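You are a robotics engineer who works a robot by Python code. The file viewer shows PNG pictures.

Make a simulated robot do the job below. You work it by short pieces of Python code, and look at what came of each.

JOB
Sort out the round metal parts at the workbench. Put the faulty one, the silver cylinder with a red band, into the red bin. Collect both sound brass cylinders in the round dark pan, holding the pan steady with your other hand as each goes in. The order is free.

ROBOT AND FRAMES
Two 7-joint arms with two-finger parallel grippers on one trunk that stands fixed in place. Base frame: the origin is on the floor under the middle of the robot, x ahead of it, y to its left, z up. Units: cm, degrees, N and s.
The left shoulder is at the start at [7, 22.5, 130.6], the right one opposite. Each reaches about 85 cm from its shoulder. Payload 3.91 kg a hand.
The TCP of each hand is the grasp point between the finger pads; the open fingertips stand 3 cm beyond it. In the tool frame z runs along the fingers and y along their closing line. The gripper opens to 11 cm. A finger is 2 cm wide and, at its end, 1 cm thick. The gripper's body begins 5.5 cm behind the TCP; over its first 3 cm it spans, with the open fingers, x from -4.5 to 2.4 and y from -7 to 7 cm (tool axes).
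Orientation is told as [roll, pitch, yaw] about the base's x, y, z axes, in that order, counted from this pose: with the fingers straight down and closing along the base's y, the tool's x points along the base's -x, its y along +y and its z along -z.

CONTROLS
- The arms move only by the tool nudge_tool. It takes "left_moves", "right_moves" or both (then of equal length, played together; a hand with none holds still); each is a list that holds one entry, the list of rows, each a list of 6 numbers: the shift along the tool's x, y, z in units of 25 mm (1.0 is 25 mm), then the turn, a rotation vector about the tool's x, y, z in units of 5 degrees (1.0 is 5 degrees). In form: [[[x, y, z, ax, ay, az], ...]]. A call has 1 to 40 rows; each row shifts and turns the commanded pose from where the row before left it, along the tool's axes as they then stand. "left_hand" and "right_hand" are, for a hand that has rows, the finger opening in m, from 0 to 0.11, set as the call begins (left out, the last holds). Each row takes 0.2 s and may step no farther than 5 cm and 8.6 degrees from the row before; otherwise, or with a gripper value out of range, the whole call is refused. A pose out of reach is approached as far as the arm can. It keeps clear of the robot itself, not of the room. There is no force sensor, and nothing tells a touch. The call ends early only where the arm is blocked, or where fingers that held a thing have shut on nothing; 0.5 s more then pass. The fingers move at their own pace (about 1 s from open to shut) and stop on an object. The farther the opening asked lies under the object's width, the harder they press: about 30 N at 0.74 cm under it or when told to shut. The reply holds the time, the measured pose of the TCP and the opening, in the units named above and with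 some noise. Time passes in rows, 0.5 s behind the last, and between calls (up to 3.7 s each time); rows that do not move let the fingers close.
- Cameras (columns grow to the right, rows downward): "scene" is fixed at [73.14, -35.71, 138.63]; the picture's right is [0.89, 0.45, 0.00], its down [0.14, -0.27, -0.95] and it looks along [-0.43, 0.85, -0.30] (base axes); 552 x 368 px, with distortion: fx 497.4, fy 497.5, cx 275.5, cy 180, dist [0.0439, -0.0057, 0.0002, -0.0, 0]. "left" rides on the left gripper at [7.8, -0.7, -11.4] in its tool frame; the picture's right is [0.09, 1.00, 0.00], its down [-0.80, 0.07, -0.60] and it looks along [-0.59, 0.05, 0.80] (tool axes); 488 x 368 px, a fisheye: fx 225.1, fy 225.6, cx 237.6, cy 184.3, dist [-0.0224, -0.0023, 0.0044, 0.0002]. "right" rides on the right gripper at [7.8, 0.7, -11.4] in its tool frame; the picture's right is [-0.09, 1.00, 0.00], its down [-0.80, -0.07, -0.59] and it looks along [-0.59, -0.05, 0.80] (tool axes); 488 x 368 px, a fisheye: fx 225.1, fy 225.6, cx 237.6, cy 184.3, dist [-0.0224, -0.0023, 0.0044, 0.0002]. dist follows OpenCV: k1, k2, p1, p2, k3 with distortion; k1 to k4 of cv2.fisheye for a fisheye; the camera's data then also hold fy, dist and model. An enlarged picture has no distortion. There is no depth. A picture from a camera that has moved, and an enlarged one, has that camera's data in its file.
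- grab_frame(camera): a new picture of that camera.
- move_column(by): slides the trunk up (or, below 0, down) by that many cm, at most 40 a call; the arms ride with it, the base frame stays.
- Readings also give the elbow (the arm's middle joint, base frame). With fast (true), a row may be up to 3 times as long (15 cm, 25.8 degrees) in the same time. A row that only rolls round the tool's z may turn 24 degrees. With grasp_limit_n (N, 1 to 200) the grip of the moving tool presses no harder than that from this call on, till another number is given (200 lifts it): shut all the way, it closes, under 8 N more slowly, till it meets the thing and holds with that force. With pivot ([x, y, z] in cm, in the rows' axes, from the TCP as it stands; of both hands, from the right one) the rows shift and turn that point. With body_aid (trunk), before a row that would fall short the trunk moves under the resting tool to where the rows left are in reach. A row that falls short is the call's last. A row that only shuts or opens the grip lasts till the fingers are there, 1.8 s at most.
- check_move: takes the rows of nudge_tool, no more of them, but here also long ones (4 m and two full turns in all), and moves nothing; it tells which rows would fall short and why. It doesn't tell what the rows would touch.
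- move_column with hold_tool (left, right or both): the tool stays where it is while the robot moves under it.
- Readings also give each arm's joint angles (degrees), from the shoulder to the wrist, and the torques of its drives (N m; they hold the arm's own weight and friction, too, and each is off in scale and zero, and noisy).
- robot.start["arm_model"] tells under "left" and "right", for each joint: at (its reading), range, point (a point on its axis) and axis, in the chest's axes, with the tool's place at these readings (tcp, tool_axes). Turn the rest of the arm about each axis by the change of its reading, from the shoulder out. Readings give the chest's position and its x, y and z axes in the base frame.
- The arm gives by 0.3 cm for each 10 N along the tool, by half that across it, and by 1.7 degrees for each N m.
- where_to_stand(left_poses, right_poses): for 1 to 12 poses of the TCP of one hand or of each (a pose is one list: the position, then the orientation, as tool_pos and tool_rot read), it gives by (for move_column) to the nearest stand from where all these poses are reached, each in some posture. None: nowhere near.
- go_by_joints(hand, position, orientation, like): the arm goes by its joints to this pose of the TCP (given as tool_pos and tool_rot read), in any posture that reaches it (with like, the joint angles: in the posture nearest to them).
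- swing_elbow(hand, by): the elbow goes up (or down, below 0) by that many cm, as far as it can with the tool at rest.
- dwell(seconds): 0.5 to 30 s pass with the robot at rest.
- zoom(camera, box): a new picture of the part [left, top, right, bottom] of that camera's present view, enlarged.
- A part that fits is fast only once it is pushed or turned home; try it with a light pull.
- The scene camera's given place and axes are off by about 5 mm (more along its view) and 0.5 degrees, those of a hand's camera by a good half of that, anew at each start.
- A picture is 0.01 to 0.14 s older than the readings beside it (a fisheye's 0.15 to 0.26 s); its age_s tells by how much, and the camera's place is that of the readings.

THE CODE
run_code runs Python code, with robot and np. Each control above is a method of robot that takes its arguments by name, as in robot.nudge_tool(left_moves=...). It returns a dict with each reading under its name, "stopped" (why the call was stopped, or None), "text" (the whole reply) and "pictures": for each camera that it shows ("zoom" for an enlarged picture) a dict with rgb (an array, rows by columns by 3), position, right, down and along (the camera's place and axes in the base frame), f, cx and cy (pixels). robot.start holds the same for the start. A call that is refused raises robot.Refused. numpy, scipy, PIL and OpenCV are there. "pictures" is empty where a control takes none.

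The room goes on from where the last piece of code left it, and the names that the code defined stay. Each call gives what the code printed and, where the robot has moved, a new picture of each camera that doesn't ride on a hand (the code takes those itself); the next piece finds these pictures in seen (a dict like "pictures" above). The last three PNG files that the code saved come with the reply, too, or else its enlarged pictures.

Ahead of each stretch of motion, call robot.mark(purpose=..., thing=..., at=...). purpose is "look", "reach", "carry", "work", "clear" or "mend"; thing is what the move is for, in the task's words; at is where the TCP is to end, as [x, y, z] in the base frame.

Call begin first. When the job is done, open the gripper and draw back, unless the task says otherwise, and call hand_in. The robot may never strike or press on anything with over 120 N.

Request:
begin()

```text
The code runs in /workdir/runs/start0.
time_s: 0.0
left_tool_pos: [40.96, 46.81, 128.35]
left_tool_rot: [-0.1, 0.1, 0.0]
left_grip_width: 10.98
left_joint angles: [-4.6, 141.6, 1.3, 93.0, -79.9, 50.9, 100.7]
left_joint torques: [11.63, 11.4, 6.08, -6.7, 0.19, -0.21, 0.07]
left_elbow: [10.84, 40.98, 153.92]
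right_tool_pos: [37.47, 0.76, 132.68]
right_tool_rot: [-0.1, 0.0, 0.0]
right_grip_width: 11.02
right_joint angles: [148.7, 10.4, -103.7, 95.7, -83.7, 56.9, 171.3]
right_joint torques: [11.21, 3.58, 3.96, -5.86, 0.03, -0.08, 0.05]
right_elbow: [22.7, -26.01, 156.01]
trunk travel left (down, up): [-80.1, 13.9]
chest position: [0.35, 0.23, 130.47]
chest axes: [[1.0, 0.0, -0.0032], [0.0, 1.0, -0.0018], [0.0032, 0.0018, 1.0]]
at 0 s; pictures: scene
```

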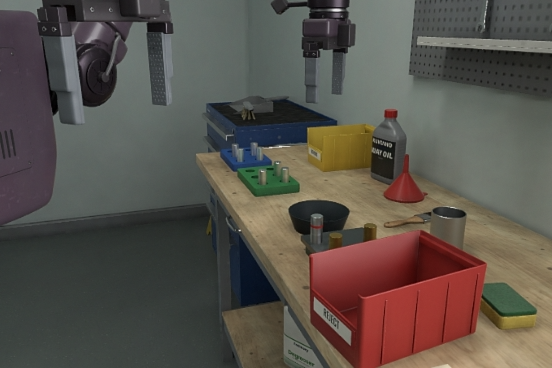

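```python
from PIL import Image
import json
print(robot.start.keys())
print(robot.start['arm_model'])
def save(p,name,s=1):
    im=Image.fromarray(p['rgb'])
    if s!=1: im=im.resize((int(im.width*s),int(im.height*s)),Image.LANCZOS)
    im.save(name)
for c in ['left','right']:
    r=robot.grab_frame(camera=c)
    p=r['pictures'][c]
    print({k:v for k,v in p.items() if k!='rgb'})
    save(p,c+'.png',2)
r=robot.zoom(camera='scene',box=[270,180,420,280])
print(r['text'])
p=r['pictures']['zoom'];print({k:v for k,v in p.items() if k!='rgb'}, p['rgb'].shape)
save(p,'z.png')
```

```text
dict_keys(['stopped', 'text', 'time_s', 'left_tool_pos', 'left_tool_rot', 'left_grip_width', 'left_joint angles', 'left_joint torques', 'left_elbow', 'right_tool_pos', 'right_tool_rot', 'right_grip_width', 'right_joint angles', 'right_joint torques', 'right_elbow', 'trunk travel left (down, up)', 'chest position', 'chest axes', 'pictures', 'arm_model'])
{'left': {'at': [-4.61, 141.63, 1.25, 93.02, -79.94, 50.91, 100.68], 'range': [[-66.0, 170.0], [-23.0, 147.0], [-147.0, 147.0], [2.0, 144.0], [-84.0, 84.0], [-115.0, 115.0], [-172.0, 172.0]], 'point': [[6.59, 15.27, 0.07], [6.59, 22.27, 0.08], [7.13, 27.84, 7.13], [10.4, 40.81, 23.44], [38.94, 40.63, 22.0], [40.04, 46.37, 17.29], [40.07, 46.38, 11.79]], 'axis': [[0.0, -1.0, -0.0018], [0.997, 0.0001, -0.0773], [-0.0606, -0.6193, -0.7828], [-0.0262, 0.7849, -0.619], [-0.1131, -0.6176, -0.7783], [-0.9825, 0.186, -0.0048], [-0.0054, -0.0026, 1.0]], 'slides': [False, False, False, False, False, False, False], 'tcp': [40.15, 46.41, -1.71], 'tool_axes': [[-1.0, 0.0006, -0.0054], [0.0006, 1.0, 0.0026], [0.0054, 0.0026, -1.0]]}, 'right': {'at': [148.69, 10.35, -103.73, 95.67, -83.71, 56.86, 171.31], 'range': [[-66.0, 170.0], [-23.0, 147.0], [-147.0, 147.0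], [2.0, 144.0], [-84.0, 84.0], [-115.0, 115.0], [-172.0, 172.0]], 'point': [[6.59, -15.73, 0.01], [6.59, -22.73, 0.0], [11.17, -24.36, 7.58], [22.43, -26.26, 25.31], [30.39, 1.18, 25.43], [36.63, 0.24, 21.36], [36.66, 0.26, 15.86]], 'axis': [[0.0, -1.0, -0.0018], [0.856, 0.0009, -0.5169], [0.5085, -0.1812, 0.8418], [-0.8095, 0.2325, 0.5391], [0.535, -0.086, 0.8405], [0.1516, 0.9884, 0.0046], [0.0063, 0.0037, -1.0]], 'slides': [False, False, False, False, False, False, False], 'tcp': [36.75, 0.31, 2.36], 'tool_axes': [[-1.0, 0.0006, -0.0063], [0.0006, 1.0, 0.0037], [0.0063, 0.0037, -1.0]]}}
{'position': array([ 33.1 ,  46.08, 139.77]), 'right': array([-8.740e-02,  9.962e-01, -7.000e-04]), 'down': array([0.8019, 0.0708, 0.5933]), 'along': array([ 0.5911,  0.0512, -0.805 ]), 'f': 225.1, 'cx': 237.6, 'cy': 184.3, 'fy': 225.6, 'dist': array([-0.0224, -0.0023,  0.0044,  0.0002]), 'model': 'fisheye', 'age_s': 0.233}
{'position': array([ 29.88,   1.5 , 144.02]), 'right': array([ 0.0891,  0.9961, -0.0018]), 'down': array([ 0.8017, -0.0707,  0.5935]), 'along': array([ 0.591 , -0.0543, -0.8049]), 'f': 225.1, 'cx': 237.6, 'cy': 184.3, 'fy': 225.6, 'dist': array([-0.0224, -0.0023,  0.0044,  0.0002]), 'model': 'fisheye', 'age_s': 0.216}
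3.69 times; it has an f, cx and cy of its own
{'position': array([ 73.14, -35.71, 138.63]), 'right': array([0.8907, 0.4546, 0.    ]), 'down': array([ 0.1383, -0.271 , -0.9526]), 'along': array([-0.4331,  0.8485, -0.3042]), 'f': 1836.7, 'cx': 20.3, 'cy': 1.7, 'age_s': 0.074} (372, 552, 3)
at 0 s; pictures: left.png, right.png, z.png
```

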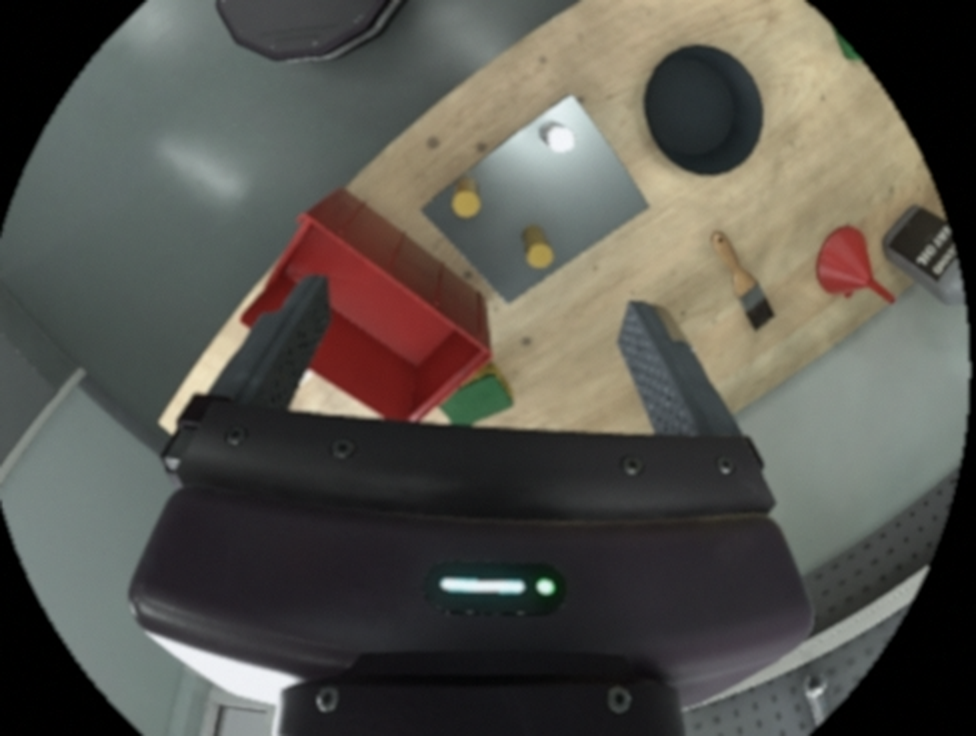

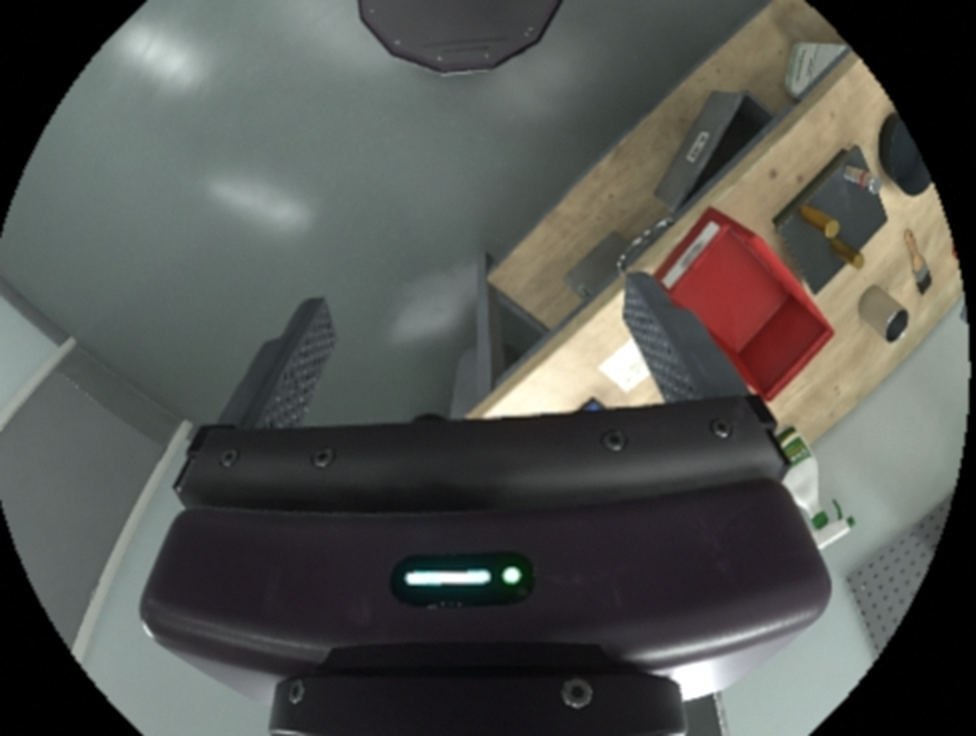

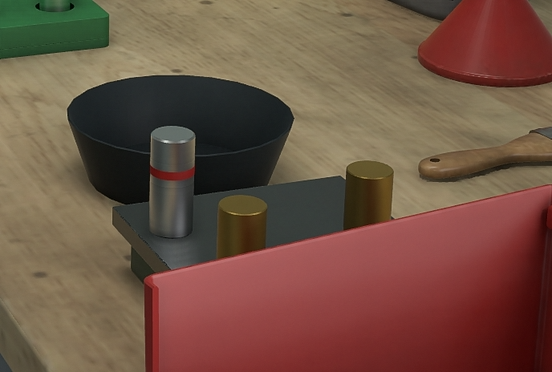

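```python
import cv2
from scipy.spatial.transform import Rotation as Rot
Z={}
def zm(name,cam,box,s=2):
    r=robot.zoom(camera=cam,box=box)
    p=r['pictures']['zoom']; Z[name]=p
    print(name,{k:(np.round(v,4).tolist() if isinstance(v,np.ndarray) else v) for k,v in p.items() if k!='rgb'},p['rgb'].shape)
    save(p,name+'.png',s)
    return p
zm('L1','left',[200,30,340,160])
zm('L2','left',[305,10,400,100])
zm('S1','scene',[280,190,390,263])
```

```text
L1 {'position': [33.1, 46.08, 139.77], 'right': [-0.0874, 0.9962, -0.0007], 'down': [0.8019, 0.0708, 0.5933], 'along': [0.5911, 0.0512, -0.805], 'f': 598.5, 'cx': 122.6, 'cy': 551.1, 'age_s': 0.233} (488, 488, 3)
L2 {'position': [33.1, 46.08, 139.77], 'right': [-0.0874, 0.9962, -0.0007], 'down': [0.8019, 0.0708, 0.5933], 'along': [0.5911, 0.0512, -0.805], 'f': 507.2, 'cx': -163.3, 'cy': 694.6, 'age_s': 0.233} (488, 488, 3)
S1 {'position': [73.14, -35.71, 138.63], 'right': [0.8907, 0.4546, 0.0], 'down': [0.1383, -0.271, -0.9526], 'along': [-0.4331, 0.8485, -0.3042], 'f': 2500.5, 'cx': -22.6, 'cy': -47.4, 'age_s': 0.074} (372, 552, 3)
at 0 s; pictures: L1.png, L2.png, S1.png
```

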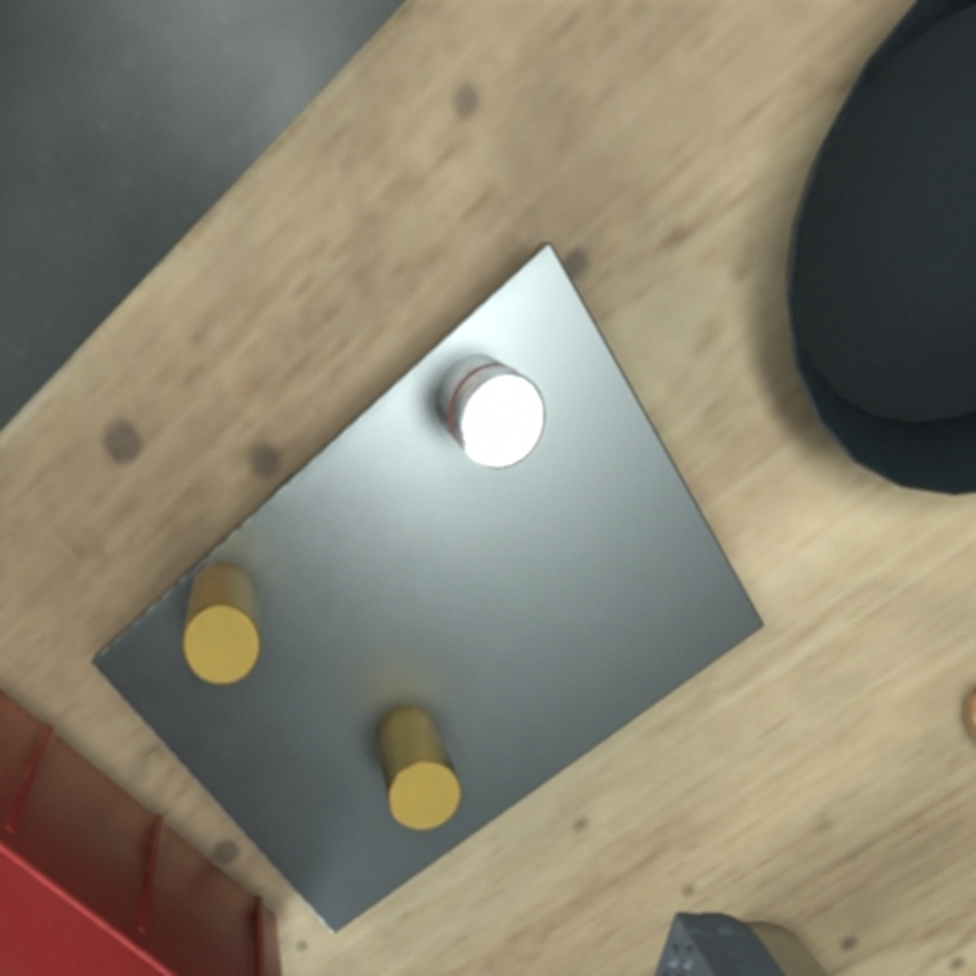

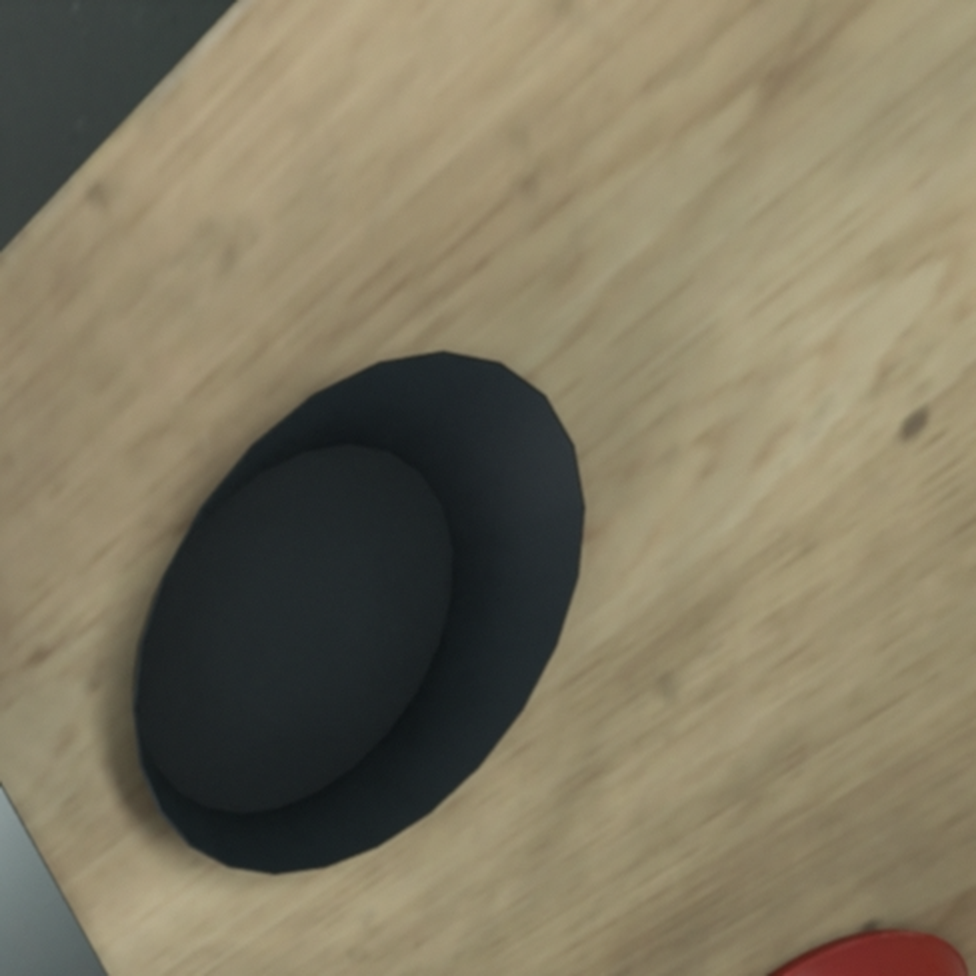

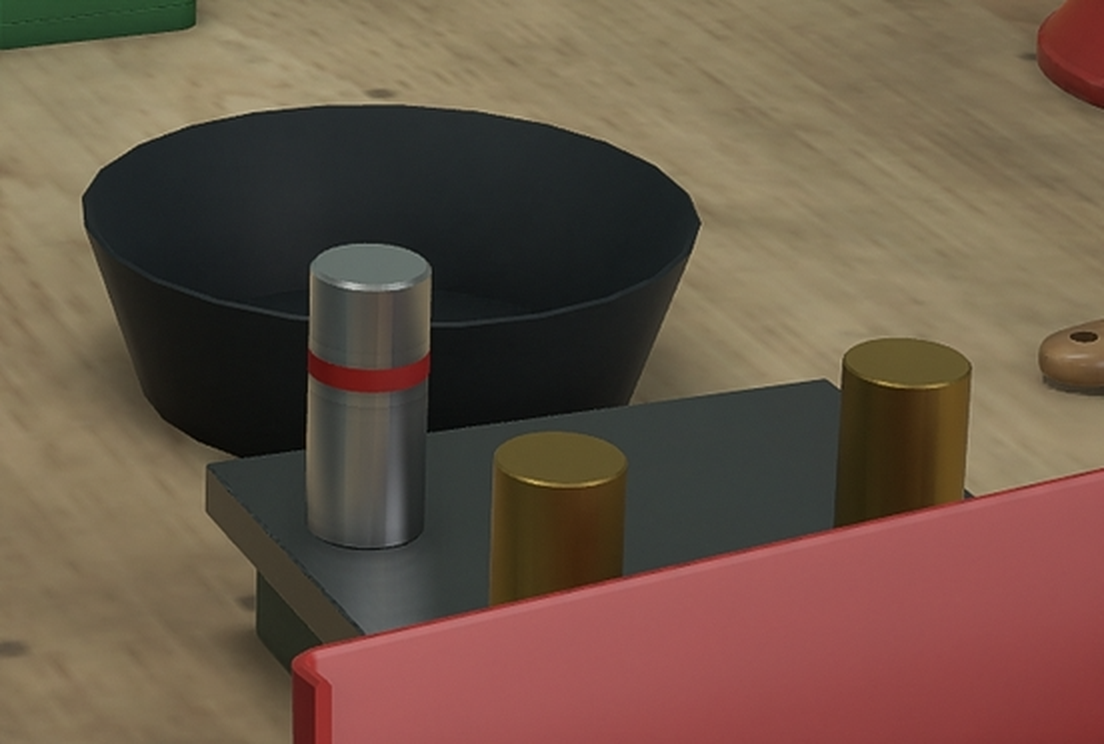

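```python
def ray(p,u,v,s=2):
    u=(u+0.5)/s-0.5; v=(v+0.5)/s-0.5
    if p.get('model')=='fisheye':
        K=np.array([[p['f'],0,p['cx']],[0,p['fy'],p['cy']],[0,0,1]])
        x,y=cv2.fisheye.undistortPoints(np.array([[[u,v]]],float),K,np.array(p['dist'],float))[0,0]
    elif 'dist' in p:
        K=np.array([[p['f'],0,p['cx']],[0,p['fy'],p['cy']],[0,0,1]])
        x,y=cv2.undistortPoints(np.array([[[u,v]]],float),K,np.array(p['dist'],float))[0,0]
    else:
        x=(u-p['cx'])/p['f'];y=(v-p['cy'])/p['f']
    d=np.array(p['right'])*x+np.array(p['down'])*y+np.array(p['along'])
    return np.array(p['position'],float),d/np.linalg.norm(d)
def tri(*rays):
    A=np.zeros((3,3));b=np.zeros(3)
    for o,d in rays:
        M=np.eye(3)-np.outer(d,d);A+=M;b+=M@o
    X=np.linalg.solve(A,b)
    return np.round(X,2),[round(float(np.linalg.norm(np.cross(X-o,d))),2) for o,d in rays]
def onz(r,z):
    o,d=r; return np.round(o+d*(z-o[2])/d[2],2)
def proj(p,X,s=2):
    X=np.atleast_2d(X)-np.array(p['position'])
    c=np.stack([X@p['right'],X@p['down'],X@p['along']],1)
    if p.get('model')=='fisheye':
        K=np.array([[p['f'],0,p['cx']],[0,p['fy'],p['cy']],[0,0,1]])
        uv=cv2.fisheye.projectPoints(c[None].astype(float),np.zeros(3),np.zeros(3),K,np.array(p['dist'],float))[0][0]
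    elif 'dist' in p:
        K=np.array([[p['f'],0,p['cx']],[0,p['fy'],p['cy']],[0,0,1]])
        uv=cv2.projectPoints(c.astype(float),np.zeros(3),np.zeros(3),K,np.array(p['dist'],float))[0][:,0]
    else:
        uv=c[:,:2]/c[:,2:]*p['f']+[p['cx'],p['cy']]
    return (uv+0.5)*s-0.5
L1,L2,S1=Z['L1'],Z['L2'],Z['S1']
print('silver',tri(ray(L1,502,420),ray(S1,370,265)))
print('brassA',tri(ray(L1,221,644),ray(S1,560,458)))
print('brassB',tri(ray(L1,424,795),ray(S1,907,362)))
print('corner1',tri(ray(L1,549,243),ray(S1,208,465)))
print('corner2',tri(ray(L1,763,624),ray(S1,825,379)))
zm('R1','right',[380,50,480,160])
zm('R2','right',[315,90,430,210])
zm('S2','scene',[295,200,552,368])
```

```text
silver (array([ 37.07,  53.84, 100.14]), [0.02, 0.02])
brassA (array([ 44.05,  46.22, 100.23]), [0.01, 0.01])
brassB (array([ 48.49,  53.58, 100.24]), [0.04, 0.04])
corner1 (array([32.81, 55.43, 94.14]), [0.04, 0.04])
corner2 (array([43.27, 65.9 , 94.2 ]), [0.0, 0.0])
R1 {'position': [29.88, 1.5, 144.02], 'right': [0.0891, 0.9961, -0.0018], 'down': [0.8017, -0.0707, 0.5935], 'along': [0.591, -0.0543, -0.8049], 'f': 241.9, 'cx': -30.9, 'cy': 518.6, 'age_s': 0.216} (488, 488, 3)
R2 {'position': [29.88, 1.5, 144.02], 'right': [0.0891, 0.9961, -0.0018], 'down': [0.8017, -0.0707, 0.5935], 'along': [0.591, -0.0543, -0.8049], 'f': 513.5, 'cx': -185.3, 'cy': 367.7, 'age_s': 0.216} (488, 488, 3)
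S2 {'position': [73.14, -35.71, 138.63], 'right': [0.8907, 0.4546, 0.0], 'down': [0.1383, -0.271, -0.9526], 'along': [-0.4331, 0.8485, -0.3042], 'f': 1082.7, 'cx': -42.3, 'cy': -37.6, 'age_s': 0.074} (372, 552, 3)
at 0 s; pictures: R1.png, R2.png, S2.png
```

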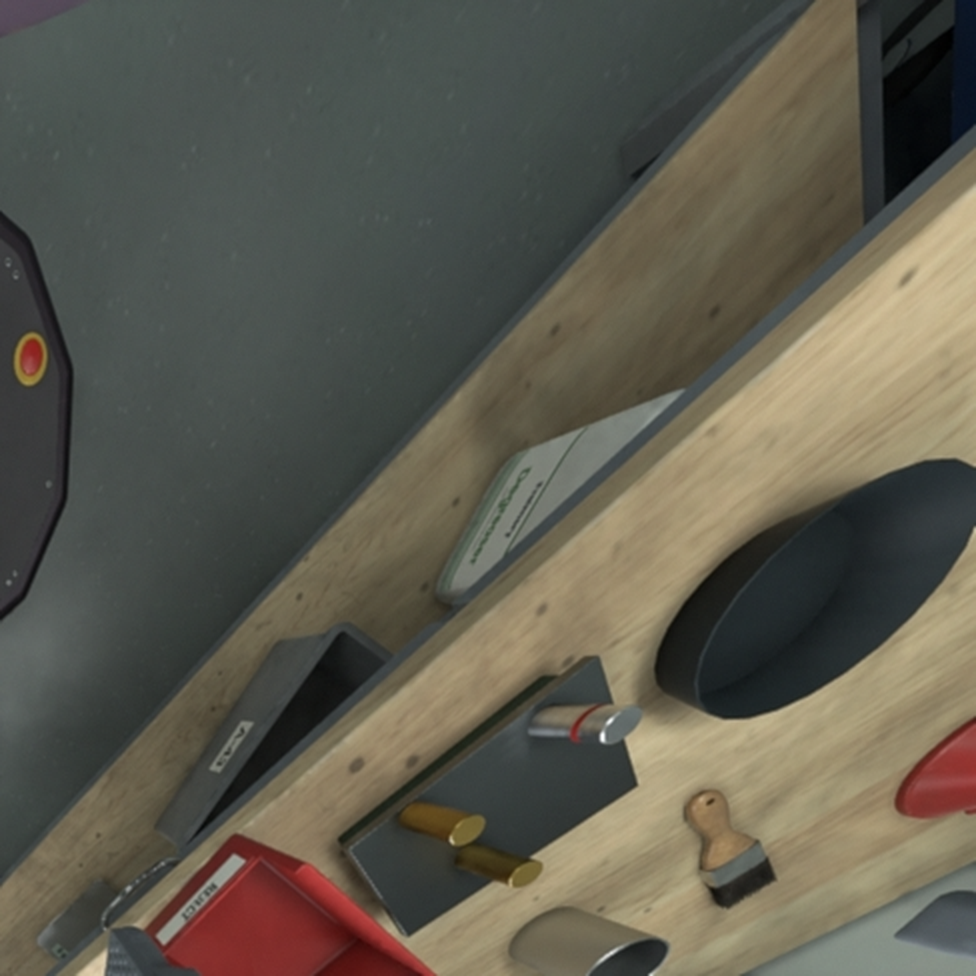

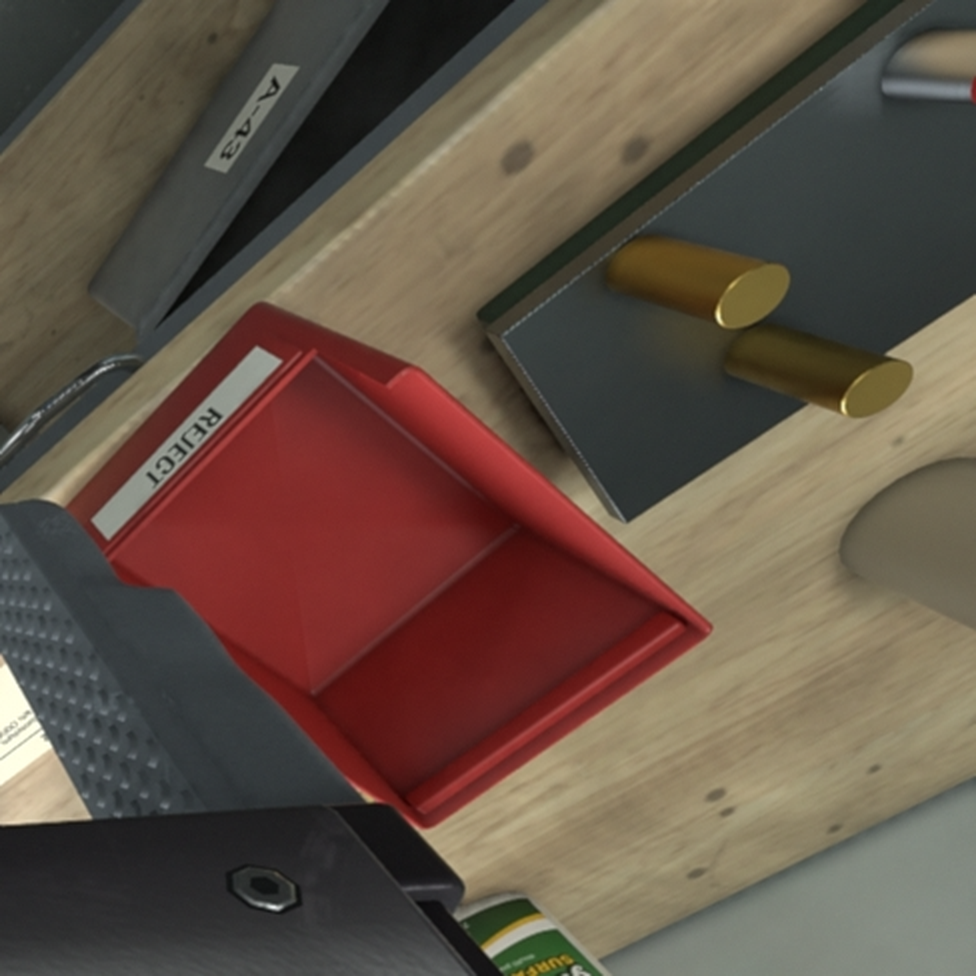

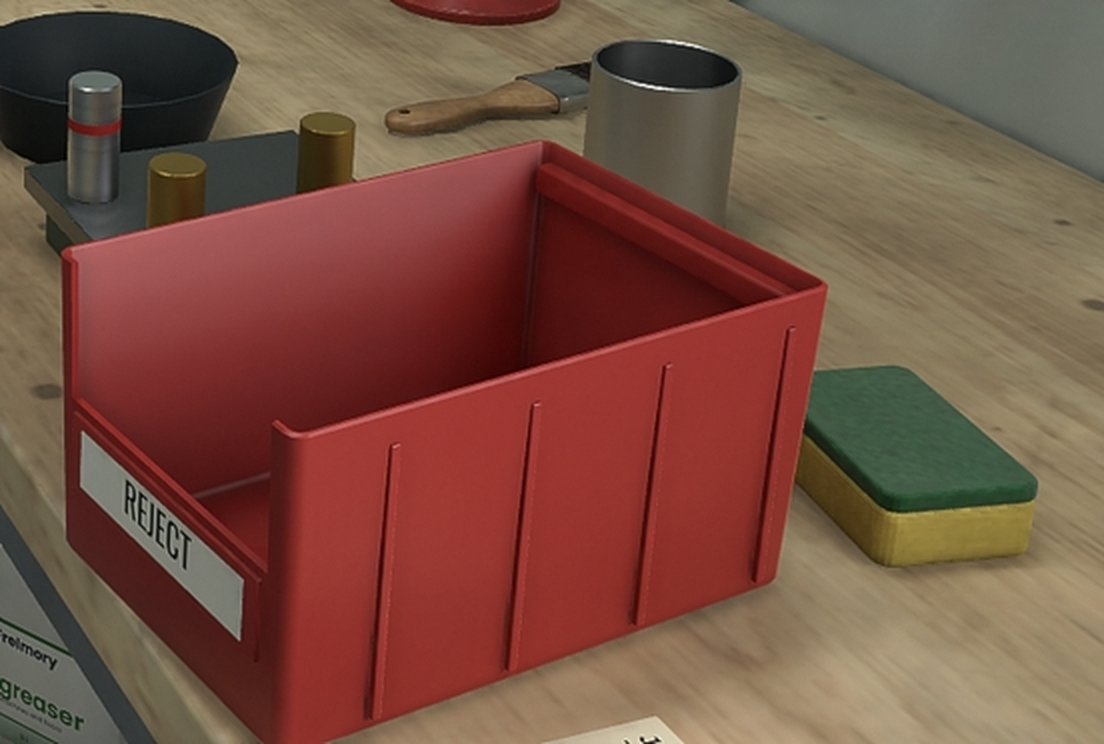

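```python
R1,R2,S2=Z['R1'],Z['R2'],Z['S2']
print('silver3',tri(ray(L1,502,420),ray(S1,370,265),ray(R1,621,724)))
print('brassA3',tri(ray(L1,221,644),ray(S1,560,458),ray(R2,752,296)))
print('brassB3',tri(ray(L1,424,795),ray(S1,907,362),ray(R2,876,388)))
print('bin back-left top',tri(ray(S2,545,141),ray(R2,711,628)))
print('bin back-right top',tri(ray(S2,827,285),ray(R2,424,828)))
print('bin front-left top',tri(ray(S2,65,250),ray(R2,412,366)))
print('bin front-left bottom',tri(ray(S2,68,542),ray(R2,258,302)))
print('knot',tri(ray(L1,122,441),ray(R2,517,157),ray(S2,47,391)))
print('plate c3',tri(ray(L1,93,661),ray(R2,503,336)))
print('plate c4',tri(ray(L1,335,932),ray(R2,628,521)))
print('bin front right top',onz(ray(S2,296,437),103))
# pan rim fit
from scipy.optimize import least_squares
rimS=[(83,205),(100,170),(160,132),(250,111),(360,104),(470,110),(570,131),(650,165),(690,195),(700,223),(672,263),(610,297),(530,318),(450,325),(280,316),(180,290),(105,246)]
rimL=[(444,351),(501,363),(545,394),(574,444),(585,507),(579,575),(556,645),(522,711),(478,768),(430,812),(378,847),(325,867),(276,873),(228,866),(188,845),(160,810),(378,363),(315,396),(254,444)]
def res(q):
    out=[]
    for p,pts in ((S1,rimS),(L2,rimL)):
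        th=np.linspace(0,2*np.pi,1440)
        C=np.stack([q[0]+q[3]*np.cos(th),q[1]+q[3]*np.sin(th),q[2]+0*th],1)
        uv=proj(p,C)
        for a in pts: out.append(np.min(np.linalg.norm(uv-a,axis=1)))
    return out
s=least_squares(res,[30,70,96,8],diff_step=1e-3);print(s.x,np.round(s.fun,1))
botL=[(345,444),(400,458),(440,500),(453,560),(440,640),(400,715),(340,775),(290,803),(240,812),(190,800),(155,768),(290,458),(240,490)]
for z in (90,90.5,91,91.5):
    P=np.array([onz(ray(L2,*a),z) for a in botL])[:,:2]
    f=least_squares(lambda q:np.linalg.norm(P-q[:2],axis=1)-q[2],[30,70,6]);print(z,f.x,np.abs(f.fun).max())
print('cup',tri(ray(S2,666,63),ray(R1,628,963)))
```

```text
silver3 (array([37.13, 53.72, 99.91]), [0.17, 0.26, 0.37])
brassA3 (array([ 44.14,  46.06, 100.05]), [0.17, 0.24, 0.34])
brassB3 (array([ 48.57,  53.45, 100.04]), [0.16, 0.26, 0.36])
bin back-left top (array([ 58.67,  49.42, 102.75]), [0.27, 0.27])
bin back-right top (array([ 70.28,  40.66, 102.83]), [0.3, 0.3])
bin front-left top (array([ 44.99,  31.19, 102.81]), [0.2, 0.2])
bin front-left bottom (array([45.47, 31.16, 90.61]), [0.12, 0.12])
knot (array([40.02, 41.91, 90.06]), [0.19, 0.34, 0.23])
plate c3 (array([47.06, 41.46, 93.44]), [0.1, 0.1])
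plate c4 (array([57.67, 52.11, 93.29]), [0.0, 0.0])
bin front right top [ 56.71  22.47 103.  ]
[31.01303284 70.11123745 94.70152892  7.41437757] [2.8 1.8 3.4 1.5 0.5 0.1 1.3 2.6 0.5 0.3 4.7 2.2 0.7 0.2 1.9 2.  1.1 1.2
 1.3 0.2 0.7 1.  1.1 0.2 1.1 1.1 0.6 1.7 1.1 0.6 1.4 2.4 0.5 1.8 3.2 1.6]
90 [31.046309   70.3153706   5.82497452] 0.08124124230260321
90.5 [31.06667881 70.07183694  5.76601405] 0.08004867600325039
91 [31.08680039 69.8277009   5.7065801 ] 0.08039396069798066
91.5 [31.11003282 69.58589609  5.65007272] 0.07566076152598278
cup (array([60.35, 71.78, 98.56]), [0.44, 0.44])
at 0 s; pictures: none, as the robot has not moved
```

```python
AM=robot.start['arm_model']
CH=np.array(robot.start['chest position']); CA=np.array(robot.start['chest axes']).T
def fk(hand,q,full=False):
    m=AM[hand]; R=np.eye(3);t=np.zeros(3);pts=[]
    for i in range(7):
        a=np.array(m['axis'][i]);a=a/np.linalg.norm(a);p=np.array(m['point'][i])
        pts.append(R@p+t)
        Ri=Rot.from_rotvec(a*np.radians(q[i]-m['at'][i])).as_matrix()
        t=R@(p-Ri@p)+t;R=R@Ri
    P=R@np.array(m['tcp'])+t;T=R@np.array(m['tool_axes']).T
    return (P,T,np.array(pts)) if full else (P,T)
from scipy.optimize import minimize
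rng=np.random.default_rng(0)
def maxreach(hand,d):
    b=AM[hand]['range'];best=None
    for k in range(15):
        q0=[rng.uniform(*x) for x in b]
        s=minimize(lambda q:np.linalg.norm((fk(hand,q)[0]+CH-d)[:2]),q0,bounds=b)
        if best is None or s.fun<best.fun:best=s
    return best
for n,d in (('pan',[31,70.1,0]),('B',[48.5,53.6,0]),('A',[44,46.2,0])):
    s=maxreach('right',np.array(d));print(n,s.fun,np.round(s.x,1),np.round(fk('right',s.x)[0]+CH,1))
# bench edge
pl=robot.grab_frame(camera='left')['pictures']['left'];pr=robot.grab_frame(camera='right')['pictures']['right'];ps=robot.start['pictures']['scene']
for a in [(0,432),(410,0)]: print('edge',onz(ray(L1,*a),90.2))
for a in [(0,250),(240,0)]: print('edge',onz(ray(L2,*a),90.2))
print('edge',onz(ray(pl,160,420),90.2), onz(ray(pr,470,415),90.2))
for a in [(549,243),(763,624),(335,932),(93,661)]: print('plate',onz(ray(L1,*a),94.15))
print('brush',onz(ray(pl,718,235),91),onz(ray(pl,762,322),91))
print('funnel',onz(ray(pl,843,262),91))
print('paper',[onz(ray(pr,*a),90.2) for a in [(597,368),(626,392),(650,374),(632,340)]], onz(ray(pr,595,400),90.2))
print('sponge',[onz(ray(S2,*a),90.2) for a in [(885,567),(1030,552)]])
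print('cup',onz(ray(R2,880,530),90.2),onz(ray(pr,873,300),90.2))
print({k:v for k,v in ps.items() if k!='rgb'})
```

```text
pan 23.954658462121323 [ 62.2 -23.  -90.   70.    0.   -3.2   8.8] [ 30.9  46.1 118.1]
B 9.185689002021011 [ 89.4 -23.  -90.   56.9   0.   -3.2 -45. ] [ 46.4  44.7 130.3]
A 1.0157349056736702 [ 89.3 -23.  -90.   59.7   0.   -3.2 -24.6] [ 43.8  45.2 130.2]
edge [40.06 37.67 90.2 ]
edge [27.25 50.58 90.2 ]
edge [21.72 55.91 90.2 ]
edge [16.06 61.71 90.2 ]
edge [86.51 -8.79 90.2 ] [78.45 -3.86 90.2 ]
plate [32.84 55.45 94.15]
plate [43.28 65.92 94.15]
plate [57.21 52.   94.15]
plate [46.75 41.53 94.15]
brush [45.63 77.44 91.  ] [56.78 89.97 91.  ]
funnel [ 44.36 102.05  91.  ]
paper [array([70.81, 16.27, 90.2 ]), array([76.08, 21.57, 90.2 ]), array([72.78, 25.26, 90.2 ]), array([66.11, 21.39, 90.2 ])] [77.22 16.44 90.2 ]
sponge [array([73.68, 44.52, 90.2 ]), array([78.58, 48.14, 90.2 ])]
cup [61.19 69.63 90.2 ] [60.13 71.96 90.2 ]
{'position': array([ 73.14, -35.71, 138.63]), 'right': array([0.8907, 0.4546, 0.    ]), 'down': array([ 0.1383, -0.271 , -0.9526]), 'along': array([-0.4331,  0.8485, -0.3042]), 'f': 497.4, 'cx': 275.5, 'cy': 180.0, 'fy': 497.5, 'dist': array([ 0.0439, -0.0057,  0.0002, -0.    ,  0.    ]), 'model': 'radial', 'age_s': 0.074}
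at 0 s; pictures: none, as the robot has not moved
```

```python
for pose in ([31,62.7,94,80,0,0],[31,62.7,94,45,0,0],[44,46.2,98,85,0,-25],[44,46.2,98,45,0,-25],[66,14.5,94,20,0,-40],[63,16.5,94,20,0,-50]):
    try:
        r=robot.where_to_stand(right_poses=[pose]);print(pose,r['text'])
    except Exception as e: print(pose,e)
zm('R3','right',[270,150,350,215])
zm('L3','left',[70,150,230,230])
zm('S3','scene',[352,268,552,368])
```

```text
[31, 62.7, 94, 80, 0, 0] by: None
[31, 62.7, 94, 45, 0, 0] by: None
[44, 46.2, 98, 85, 0, -25] by: None
[44, 46.2, 98, 45, 0, -25] by: None
[66, 14.5, 94, 20, 0, -40] by: None
[63, 16.5, 94, 20, 0, -50] by: None
R3 {'position': [29.88, 1.5, 144.02], 'right': [0.0891, 0.9961, -0.0018], 'down': [0.8017, -0.0707, 0.5935], 'along': [0.591, -0.0543, -0.8049], 'f': 1191.8, 'cx': -172.9, 'cy': 254.4, 'age_s': 0.216} (488, 488, 3)
L3 {'position': [33.1, 46.08, 139.77], 'right': [-0.0874, 0.9962, -0.0007], 'down': [0.8019, 0.0708, 0.5933], 'along': [0.5911, 0.0512, -0.805], 'f': 527.6, 'cx': 505.5, 'cy': 226.1, 'age_s': 0.233} (488, 488, 3)
S3 {'position': [73.14, -35.71, 138.63], 'right': [0.8907, 0.4546, 0.0], 'down': [0.1383, -0.271, -0.9526], 'along': [-0.4331, 0.8485, -0.3042], 'f': 1395.7, 'cx': -213.3, 'cy': -156.2, 'age_s': 0.074} (372, 552, 3)
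at 0 s; pictures: scene, R3.png, L3.png, S3.png
```

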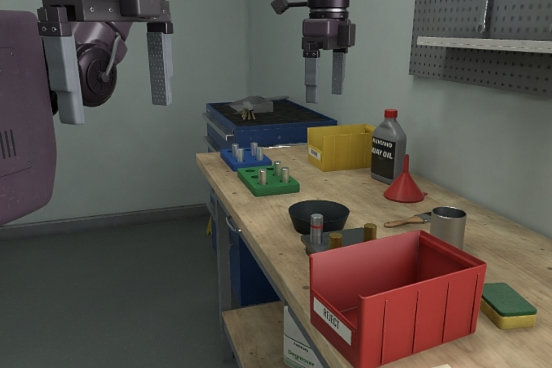

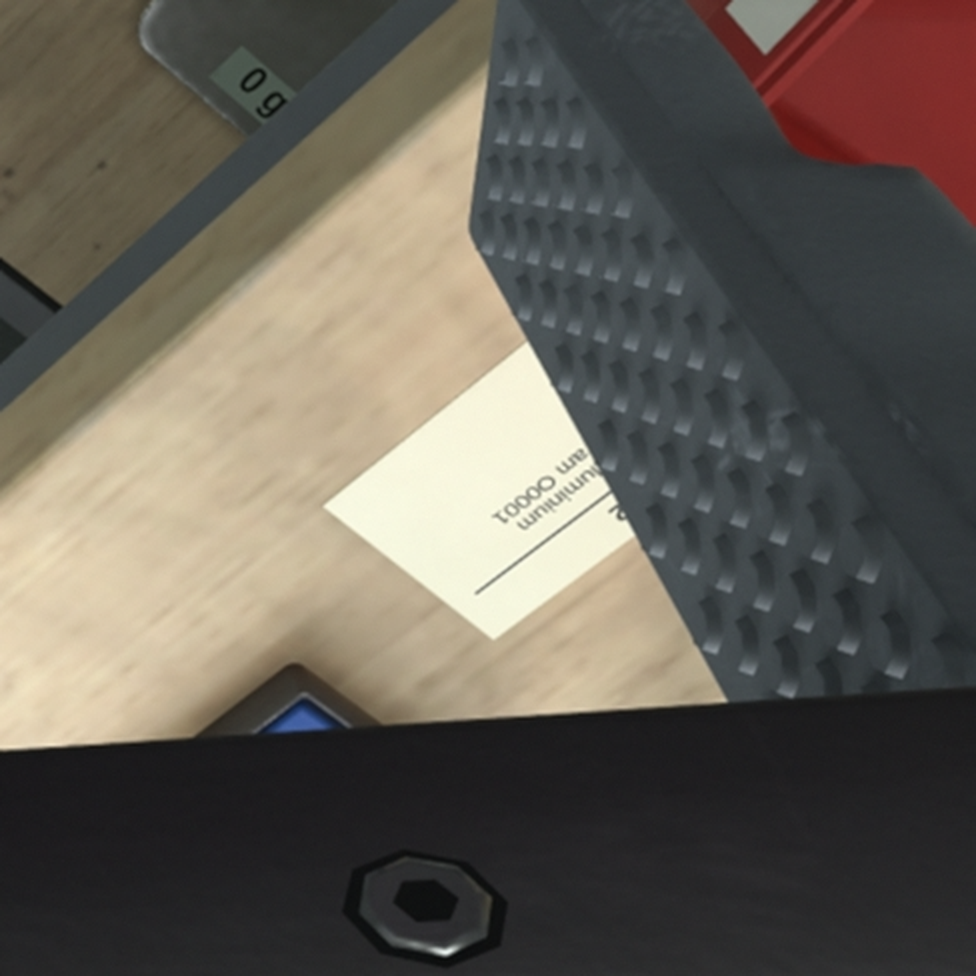

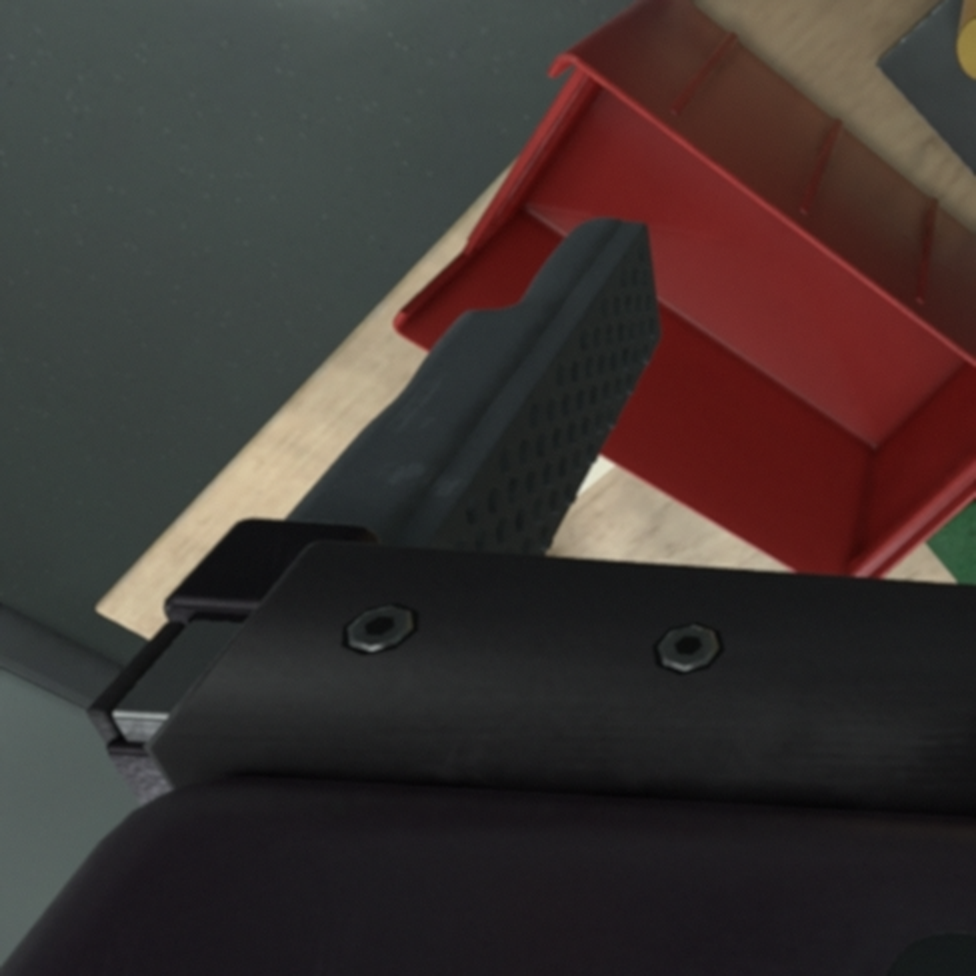

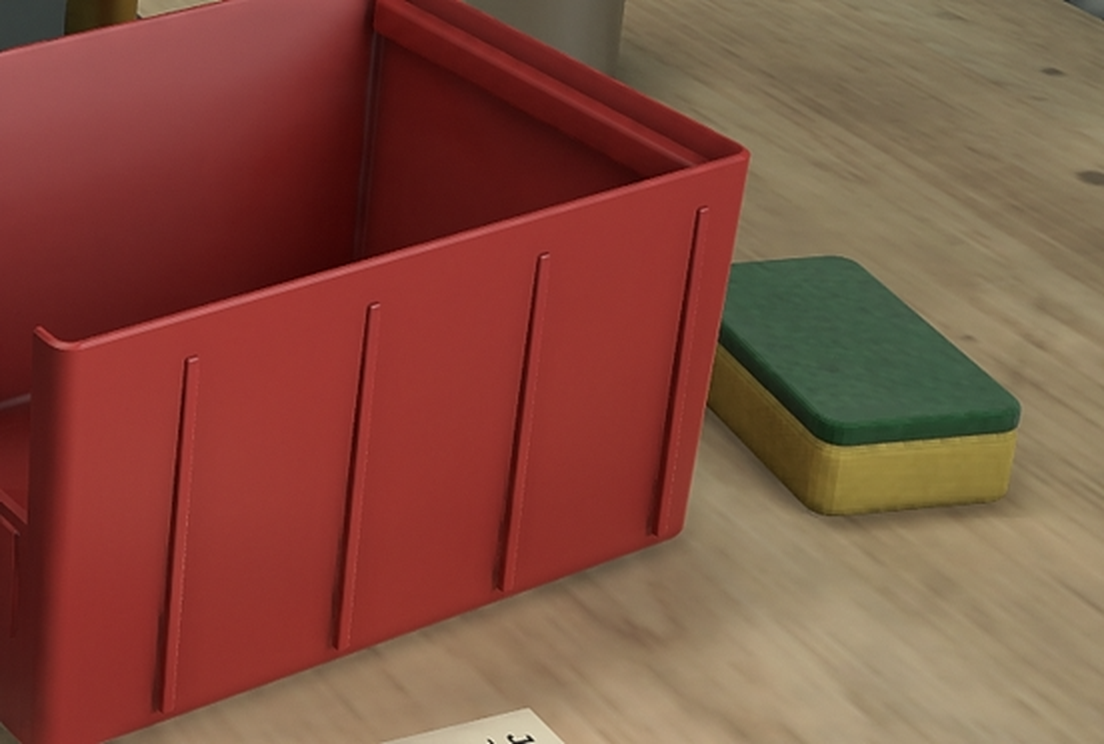

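```python
R0=np.diag([-1.,1,-1])
def rpy2R(r): return Rot.from_euler('xyz',r,degrees=True).as_matrix()@R0
def R2rpy(R): return Rot.from_matrix(R@R0.T).as_euler('xyz',degrees=True)
def Rz(a): return Rot.from_euler('z',a,degrees=True).as_matrix()
def Rx(a): return Rot.from_euler('x',a,degrees=True).as_matrix()
def Ry(a): return Rot.from_euler('y',a,degrees=True).as_matrix()
for h in ('left','right'):
    P,T,pts=fk(h,[0]*7,True);print(h,np.round(P,1),np.round(T,2).tolist());print(np.round(pts,1))
def rimpose(c,az,flip=False,tilt=20,r=7.3,z=94.7):
    u=np.array([np.cos(np.radians(az)),np.sin(np.radians(az)),0]);t=np.radians(tilt)
    zt=-(np.sin(t)*u+np.cos(t)*np.array([0,0,1.]))
    yt=np.cos(t)*u-np.sin(t)*np.array([0,0,1.])
    if flip: yt=-yt
    R=np.stack([np.cross(yt,zt),yt,zt],1)
    return np.array([c[0],c[1],z])+r*u,R
def pose6(P,R): return [float(x) for x in list(P)+list(R2rpy(R))]
for c in [(36.5,41.3),(38.5,39.3),(39.5,38.3),(64.5,18.5)]:
    for az in (-90,-110,-135):
        for fl in (True,False):
            P,R=rimpose(c,az,fl)
            print(c,az,fl,np.round(pose6(P,R),1),robot.where_to_stand(right_poses=[pose6(P,R)])['text'])
```

```text
left [  6.9  22.4 -84.9] [[-1.0, -0.0, 0.0], [-0.0, 1.0, 0.0], [-0.0, 0.0, -1.0]]
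[[  6.6  15.3   0.1]
 [  6.6  22.3   0.1]
 [  6.6  22.3  -8.9]
 [  8.7  22.3 -29.9]
 [  6.8  22.4 -58.4]
 [  6.8  22.4 -65.9]
 [  6.8  22.4 -71.4]]
right [  6.9 -22.6 -85. ] [[-1.0, 0.0, 0.0], [-0.0, 1.0, 0.0], [-0.0, 0.0, -1.0]]
[[  6.6 -15.7   0. ]
 [  6.6 -22.7  -0. ]
 [  6.6 -22.7  -9. ]
 [  8.7 -22.7 -30. ]
 [  6.8 -22.6 -58.5]
 [  6.8 -22.6 -66. ]
 [  6.8 -22.6 -71.5]]
(36.5, 41.3) -90 True [36.5 34.  94.7 20.   0.   0. ] by: None
(36.5, 41.3) -90 False [ 36.5  34.   94.7 -20.    0.  180. ] by: None
(36.5, 41.3) -110 True [ 34.   34.4  94.7  20.    0.  -20. ] by: None
(36.5, 41.3) -110 False [ 34.   34.4  94.7 -20.    0.  160. ] by: None
(36.5, 41.3) -135 True [ 31.3  36.1  94.7  20.    0.  -45. ] by: None
(36.5, 41.3) -135 False [ 31.3  36.1  94.7 -20.    0.  135. ] by: None
(38.5, 39.3) -90 True [38.5 32.  94.7 20.   0.   0. ] by: None
(38.5, 39.3) -90 False [ 38.5  32.   94.7 -20.    0.  180. ] by: None
(38.5, 39.3) -110 True [ 36.   32.4  94.7  20.    0.  -20. ] by: None
(38.5, 39.3) -110 False [ 36.   32.4  94.7 -20.    0.  160. ] by: None
(38.5, 39.3) -135 True [ 33.3  34.1  94.7  20.    0.  -45. ] by: None
(38.5, 39.3) -135 False [ 33.3  34.1  94.7 -20.    0.  135. ] by: None
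(39.5, 38.3) -90 True [39.5 31.  94.7 20.   0.   0. ] by: None
(39.5, 38.3) -90 False [ 39.5  31.   94.7 -20.    0.  180. ] by: None
(39.5, 38.3) -110 True [ 37.   31.4  94.7  20.    0.  -20. ] by: None
(39.5, 38.3) -110 False [ 37.   31.4  94.7 -20.    0.  160. ] by: None
(39.5, 38.3) -135 True [ 34.3  33.1  94.7  20.    0.  -45. ] by: None
(39.5, 38.3) -135 False [ 34.3  33.1  94.7 -20.    0.  135. ] by: None
(64.5, 18.5) -90 True [64.5 11.2 94.7 20.   0.   0. ] by: None
(64.5, 18.5) -90 False [ 64.5  11.2  94.7 -20.    0.  180. ] by: None
(64.5, 18.5) -110 True [ 62.   11.6  94.7  20.    0.  -20. ] by: -10.0
(64.5, 18.5) -110 False [ 62.   11.6  94.7 -20.    0.  160. ] by: -10.0
(64.5, 18.5) -135 True [ 59.3  13.3  94.7  20.    0.  -45. ] by: -10.0
(64.5, 18.5) -135 False [ 59.3  13.3  94.7 -20.    0.  135. ] by: -10.0
at 0 s; pictures: scene
```

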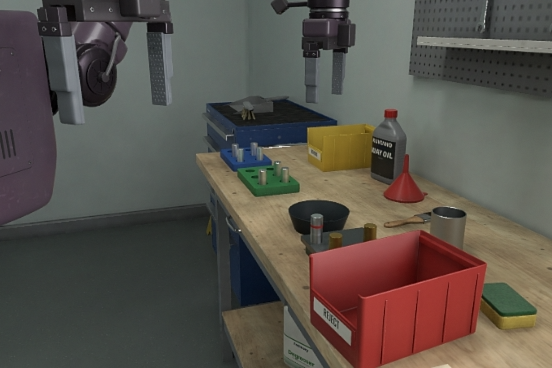

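```python
R3,L3,S3=Z['R3'],Z['L3'],Z['S3']
print('paper',[onz(ray(R3,*a),89.9) for a in [(323,507),(494,640),(526,341),(634,540)]],onz(ray(S3,529,709),90.2))
print('blue',[onz(ray(R3,*a),89.9) for a in [(295,662),(200,737),(380,725)]],[onz(ray(R3,305,692),z) for z in (91,91.5,92)])
print('edge',[onz(ray(R3,*a),89.9) for a in [(0,497),(485,72)]],[onz(ray(L3,*a),90.2) for a in [(97,607),(300,385),(510,165)]])
print('bin',onz(ray(L3,397,325),102.9),onz(ray(L3,566,54),102.9),onz(ray(S3,680,535),90.2),onz(ray(S3,110,740),90.2), tri(ray(L3,397,325),ray(S3,58,347)))
zm('G1','scene',[255,0,405,110])
zm('G2','scene',[10,0,220,140])
```

```text
paper [array([71.19, 16.61, 89.9 ]), array([76.53, 21.98, 89.9 ]), array([66.09, 21.6 , 89.9 ]), array([73.14, 25.51, 89.9 ])] [67.37 31.45 90.2 ]
blue [array([76.87, 16.22, 89.9 ]), array([79.62, 13.56, 89.9 ]), array([79.6 , 18.95, 89.9 ])] [array([77.1 , 16.29, 91.  ]), array([76.65, 16.15, 91.5 ]), array([76.21, 16.02, 92.  ])]
edge [array([70.04,  7.55, 89.9 ]), array([57.99, 19.59, 89.9 ])] [array([87.26, -9.3 , 90.2 ]), array([68.31,  9.31, 90.2 ]), array([54.33, 23.43, 90.2 ])]
bin [ 56.03  23.47 102.9 ] [ 44.75  31.88 102.9 ] [70.02 41.56 90.2 ] [57.81 25.17 90.2 ] (array([ 56.31,  23.23, 102.5 ]), [0.03, 0.03])
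G1 {'position': [73.14, -35.71, 138.63], 'right': [0.8907, 0.4546, 0.0], 'down': [0.1383, -0.271, -0.9526], 'along': [-0.4331, 0.8485, -0.3042], 'f': 1693.9, 'cx': 91.0, 'cy': 609.6, 'age_s': 0.074} (372, 552, 3)
G2 {'position': [73.14, -35.71, 138.63], 'right': [0.8907, 0.4546, 0.0], 'down': [0.1383, -0.271, -0.9526], 'along': [-0.4331, 0.8485, -0.3042], 'f': 1325.2, 'cx': 699.0, 'cy': 477.0, 'age_s': 0.074} (372, 552, 3)
at 0 s; pictures: G1.png, G2.png
```

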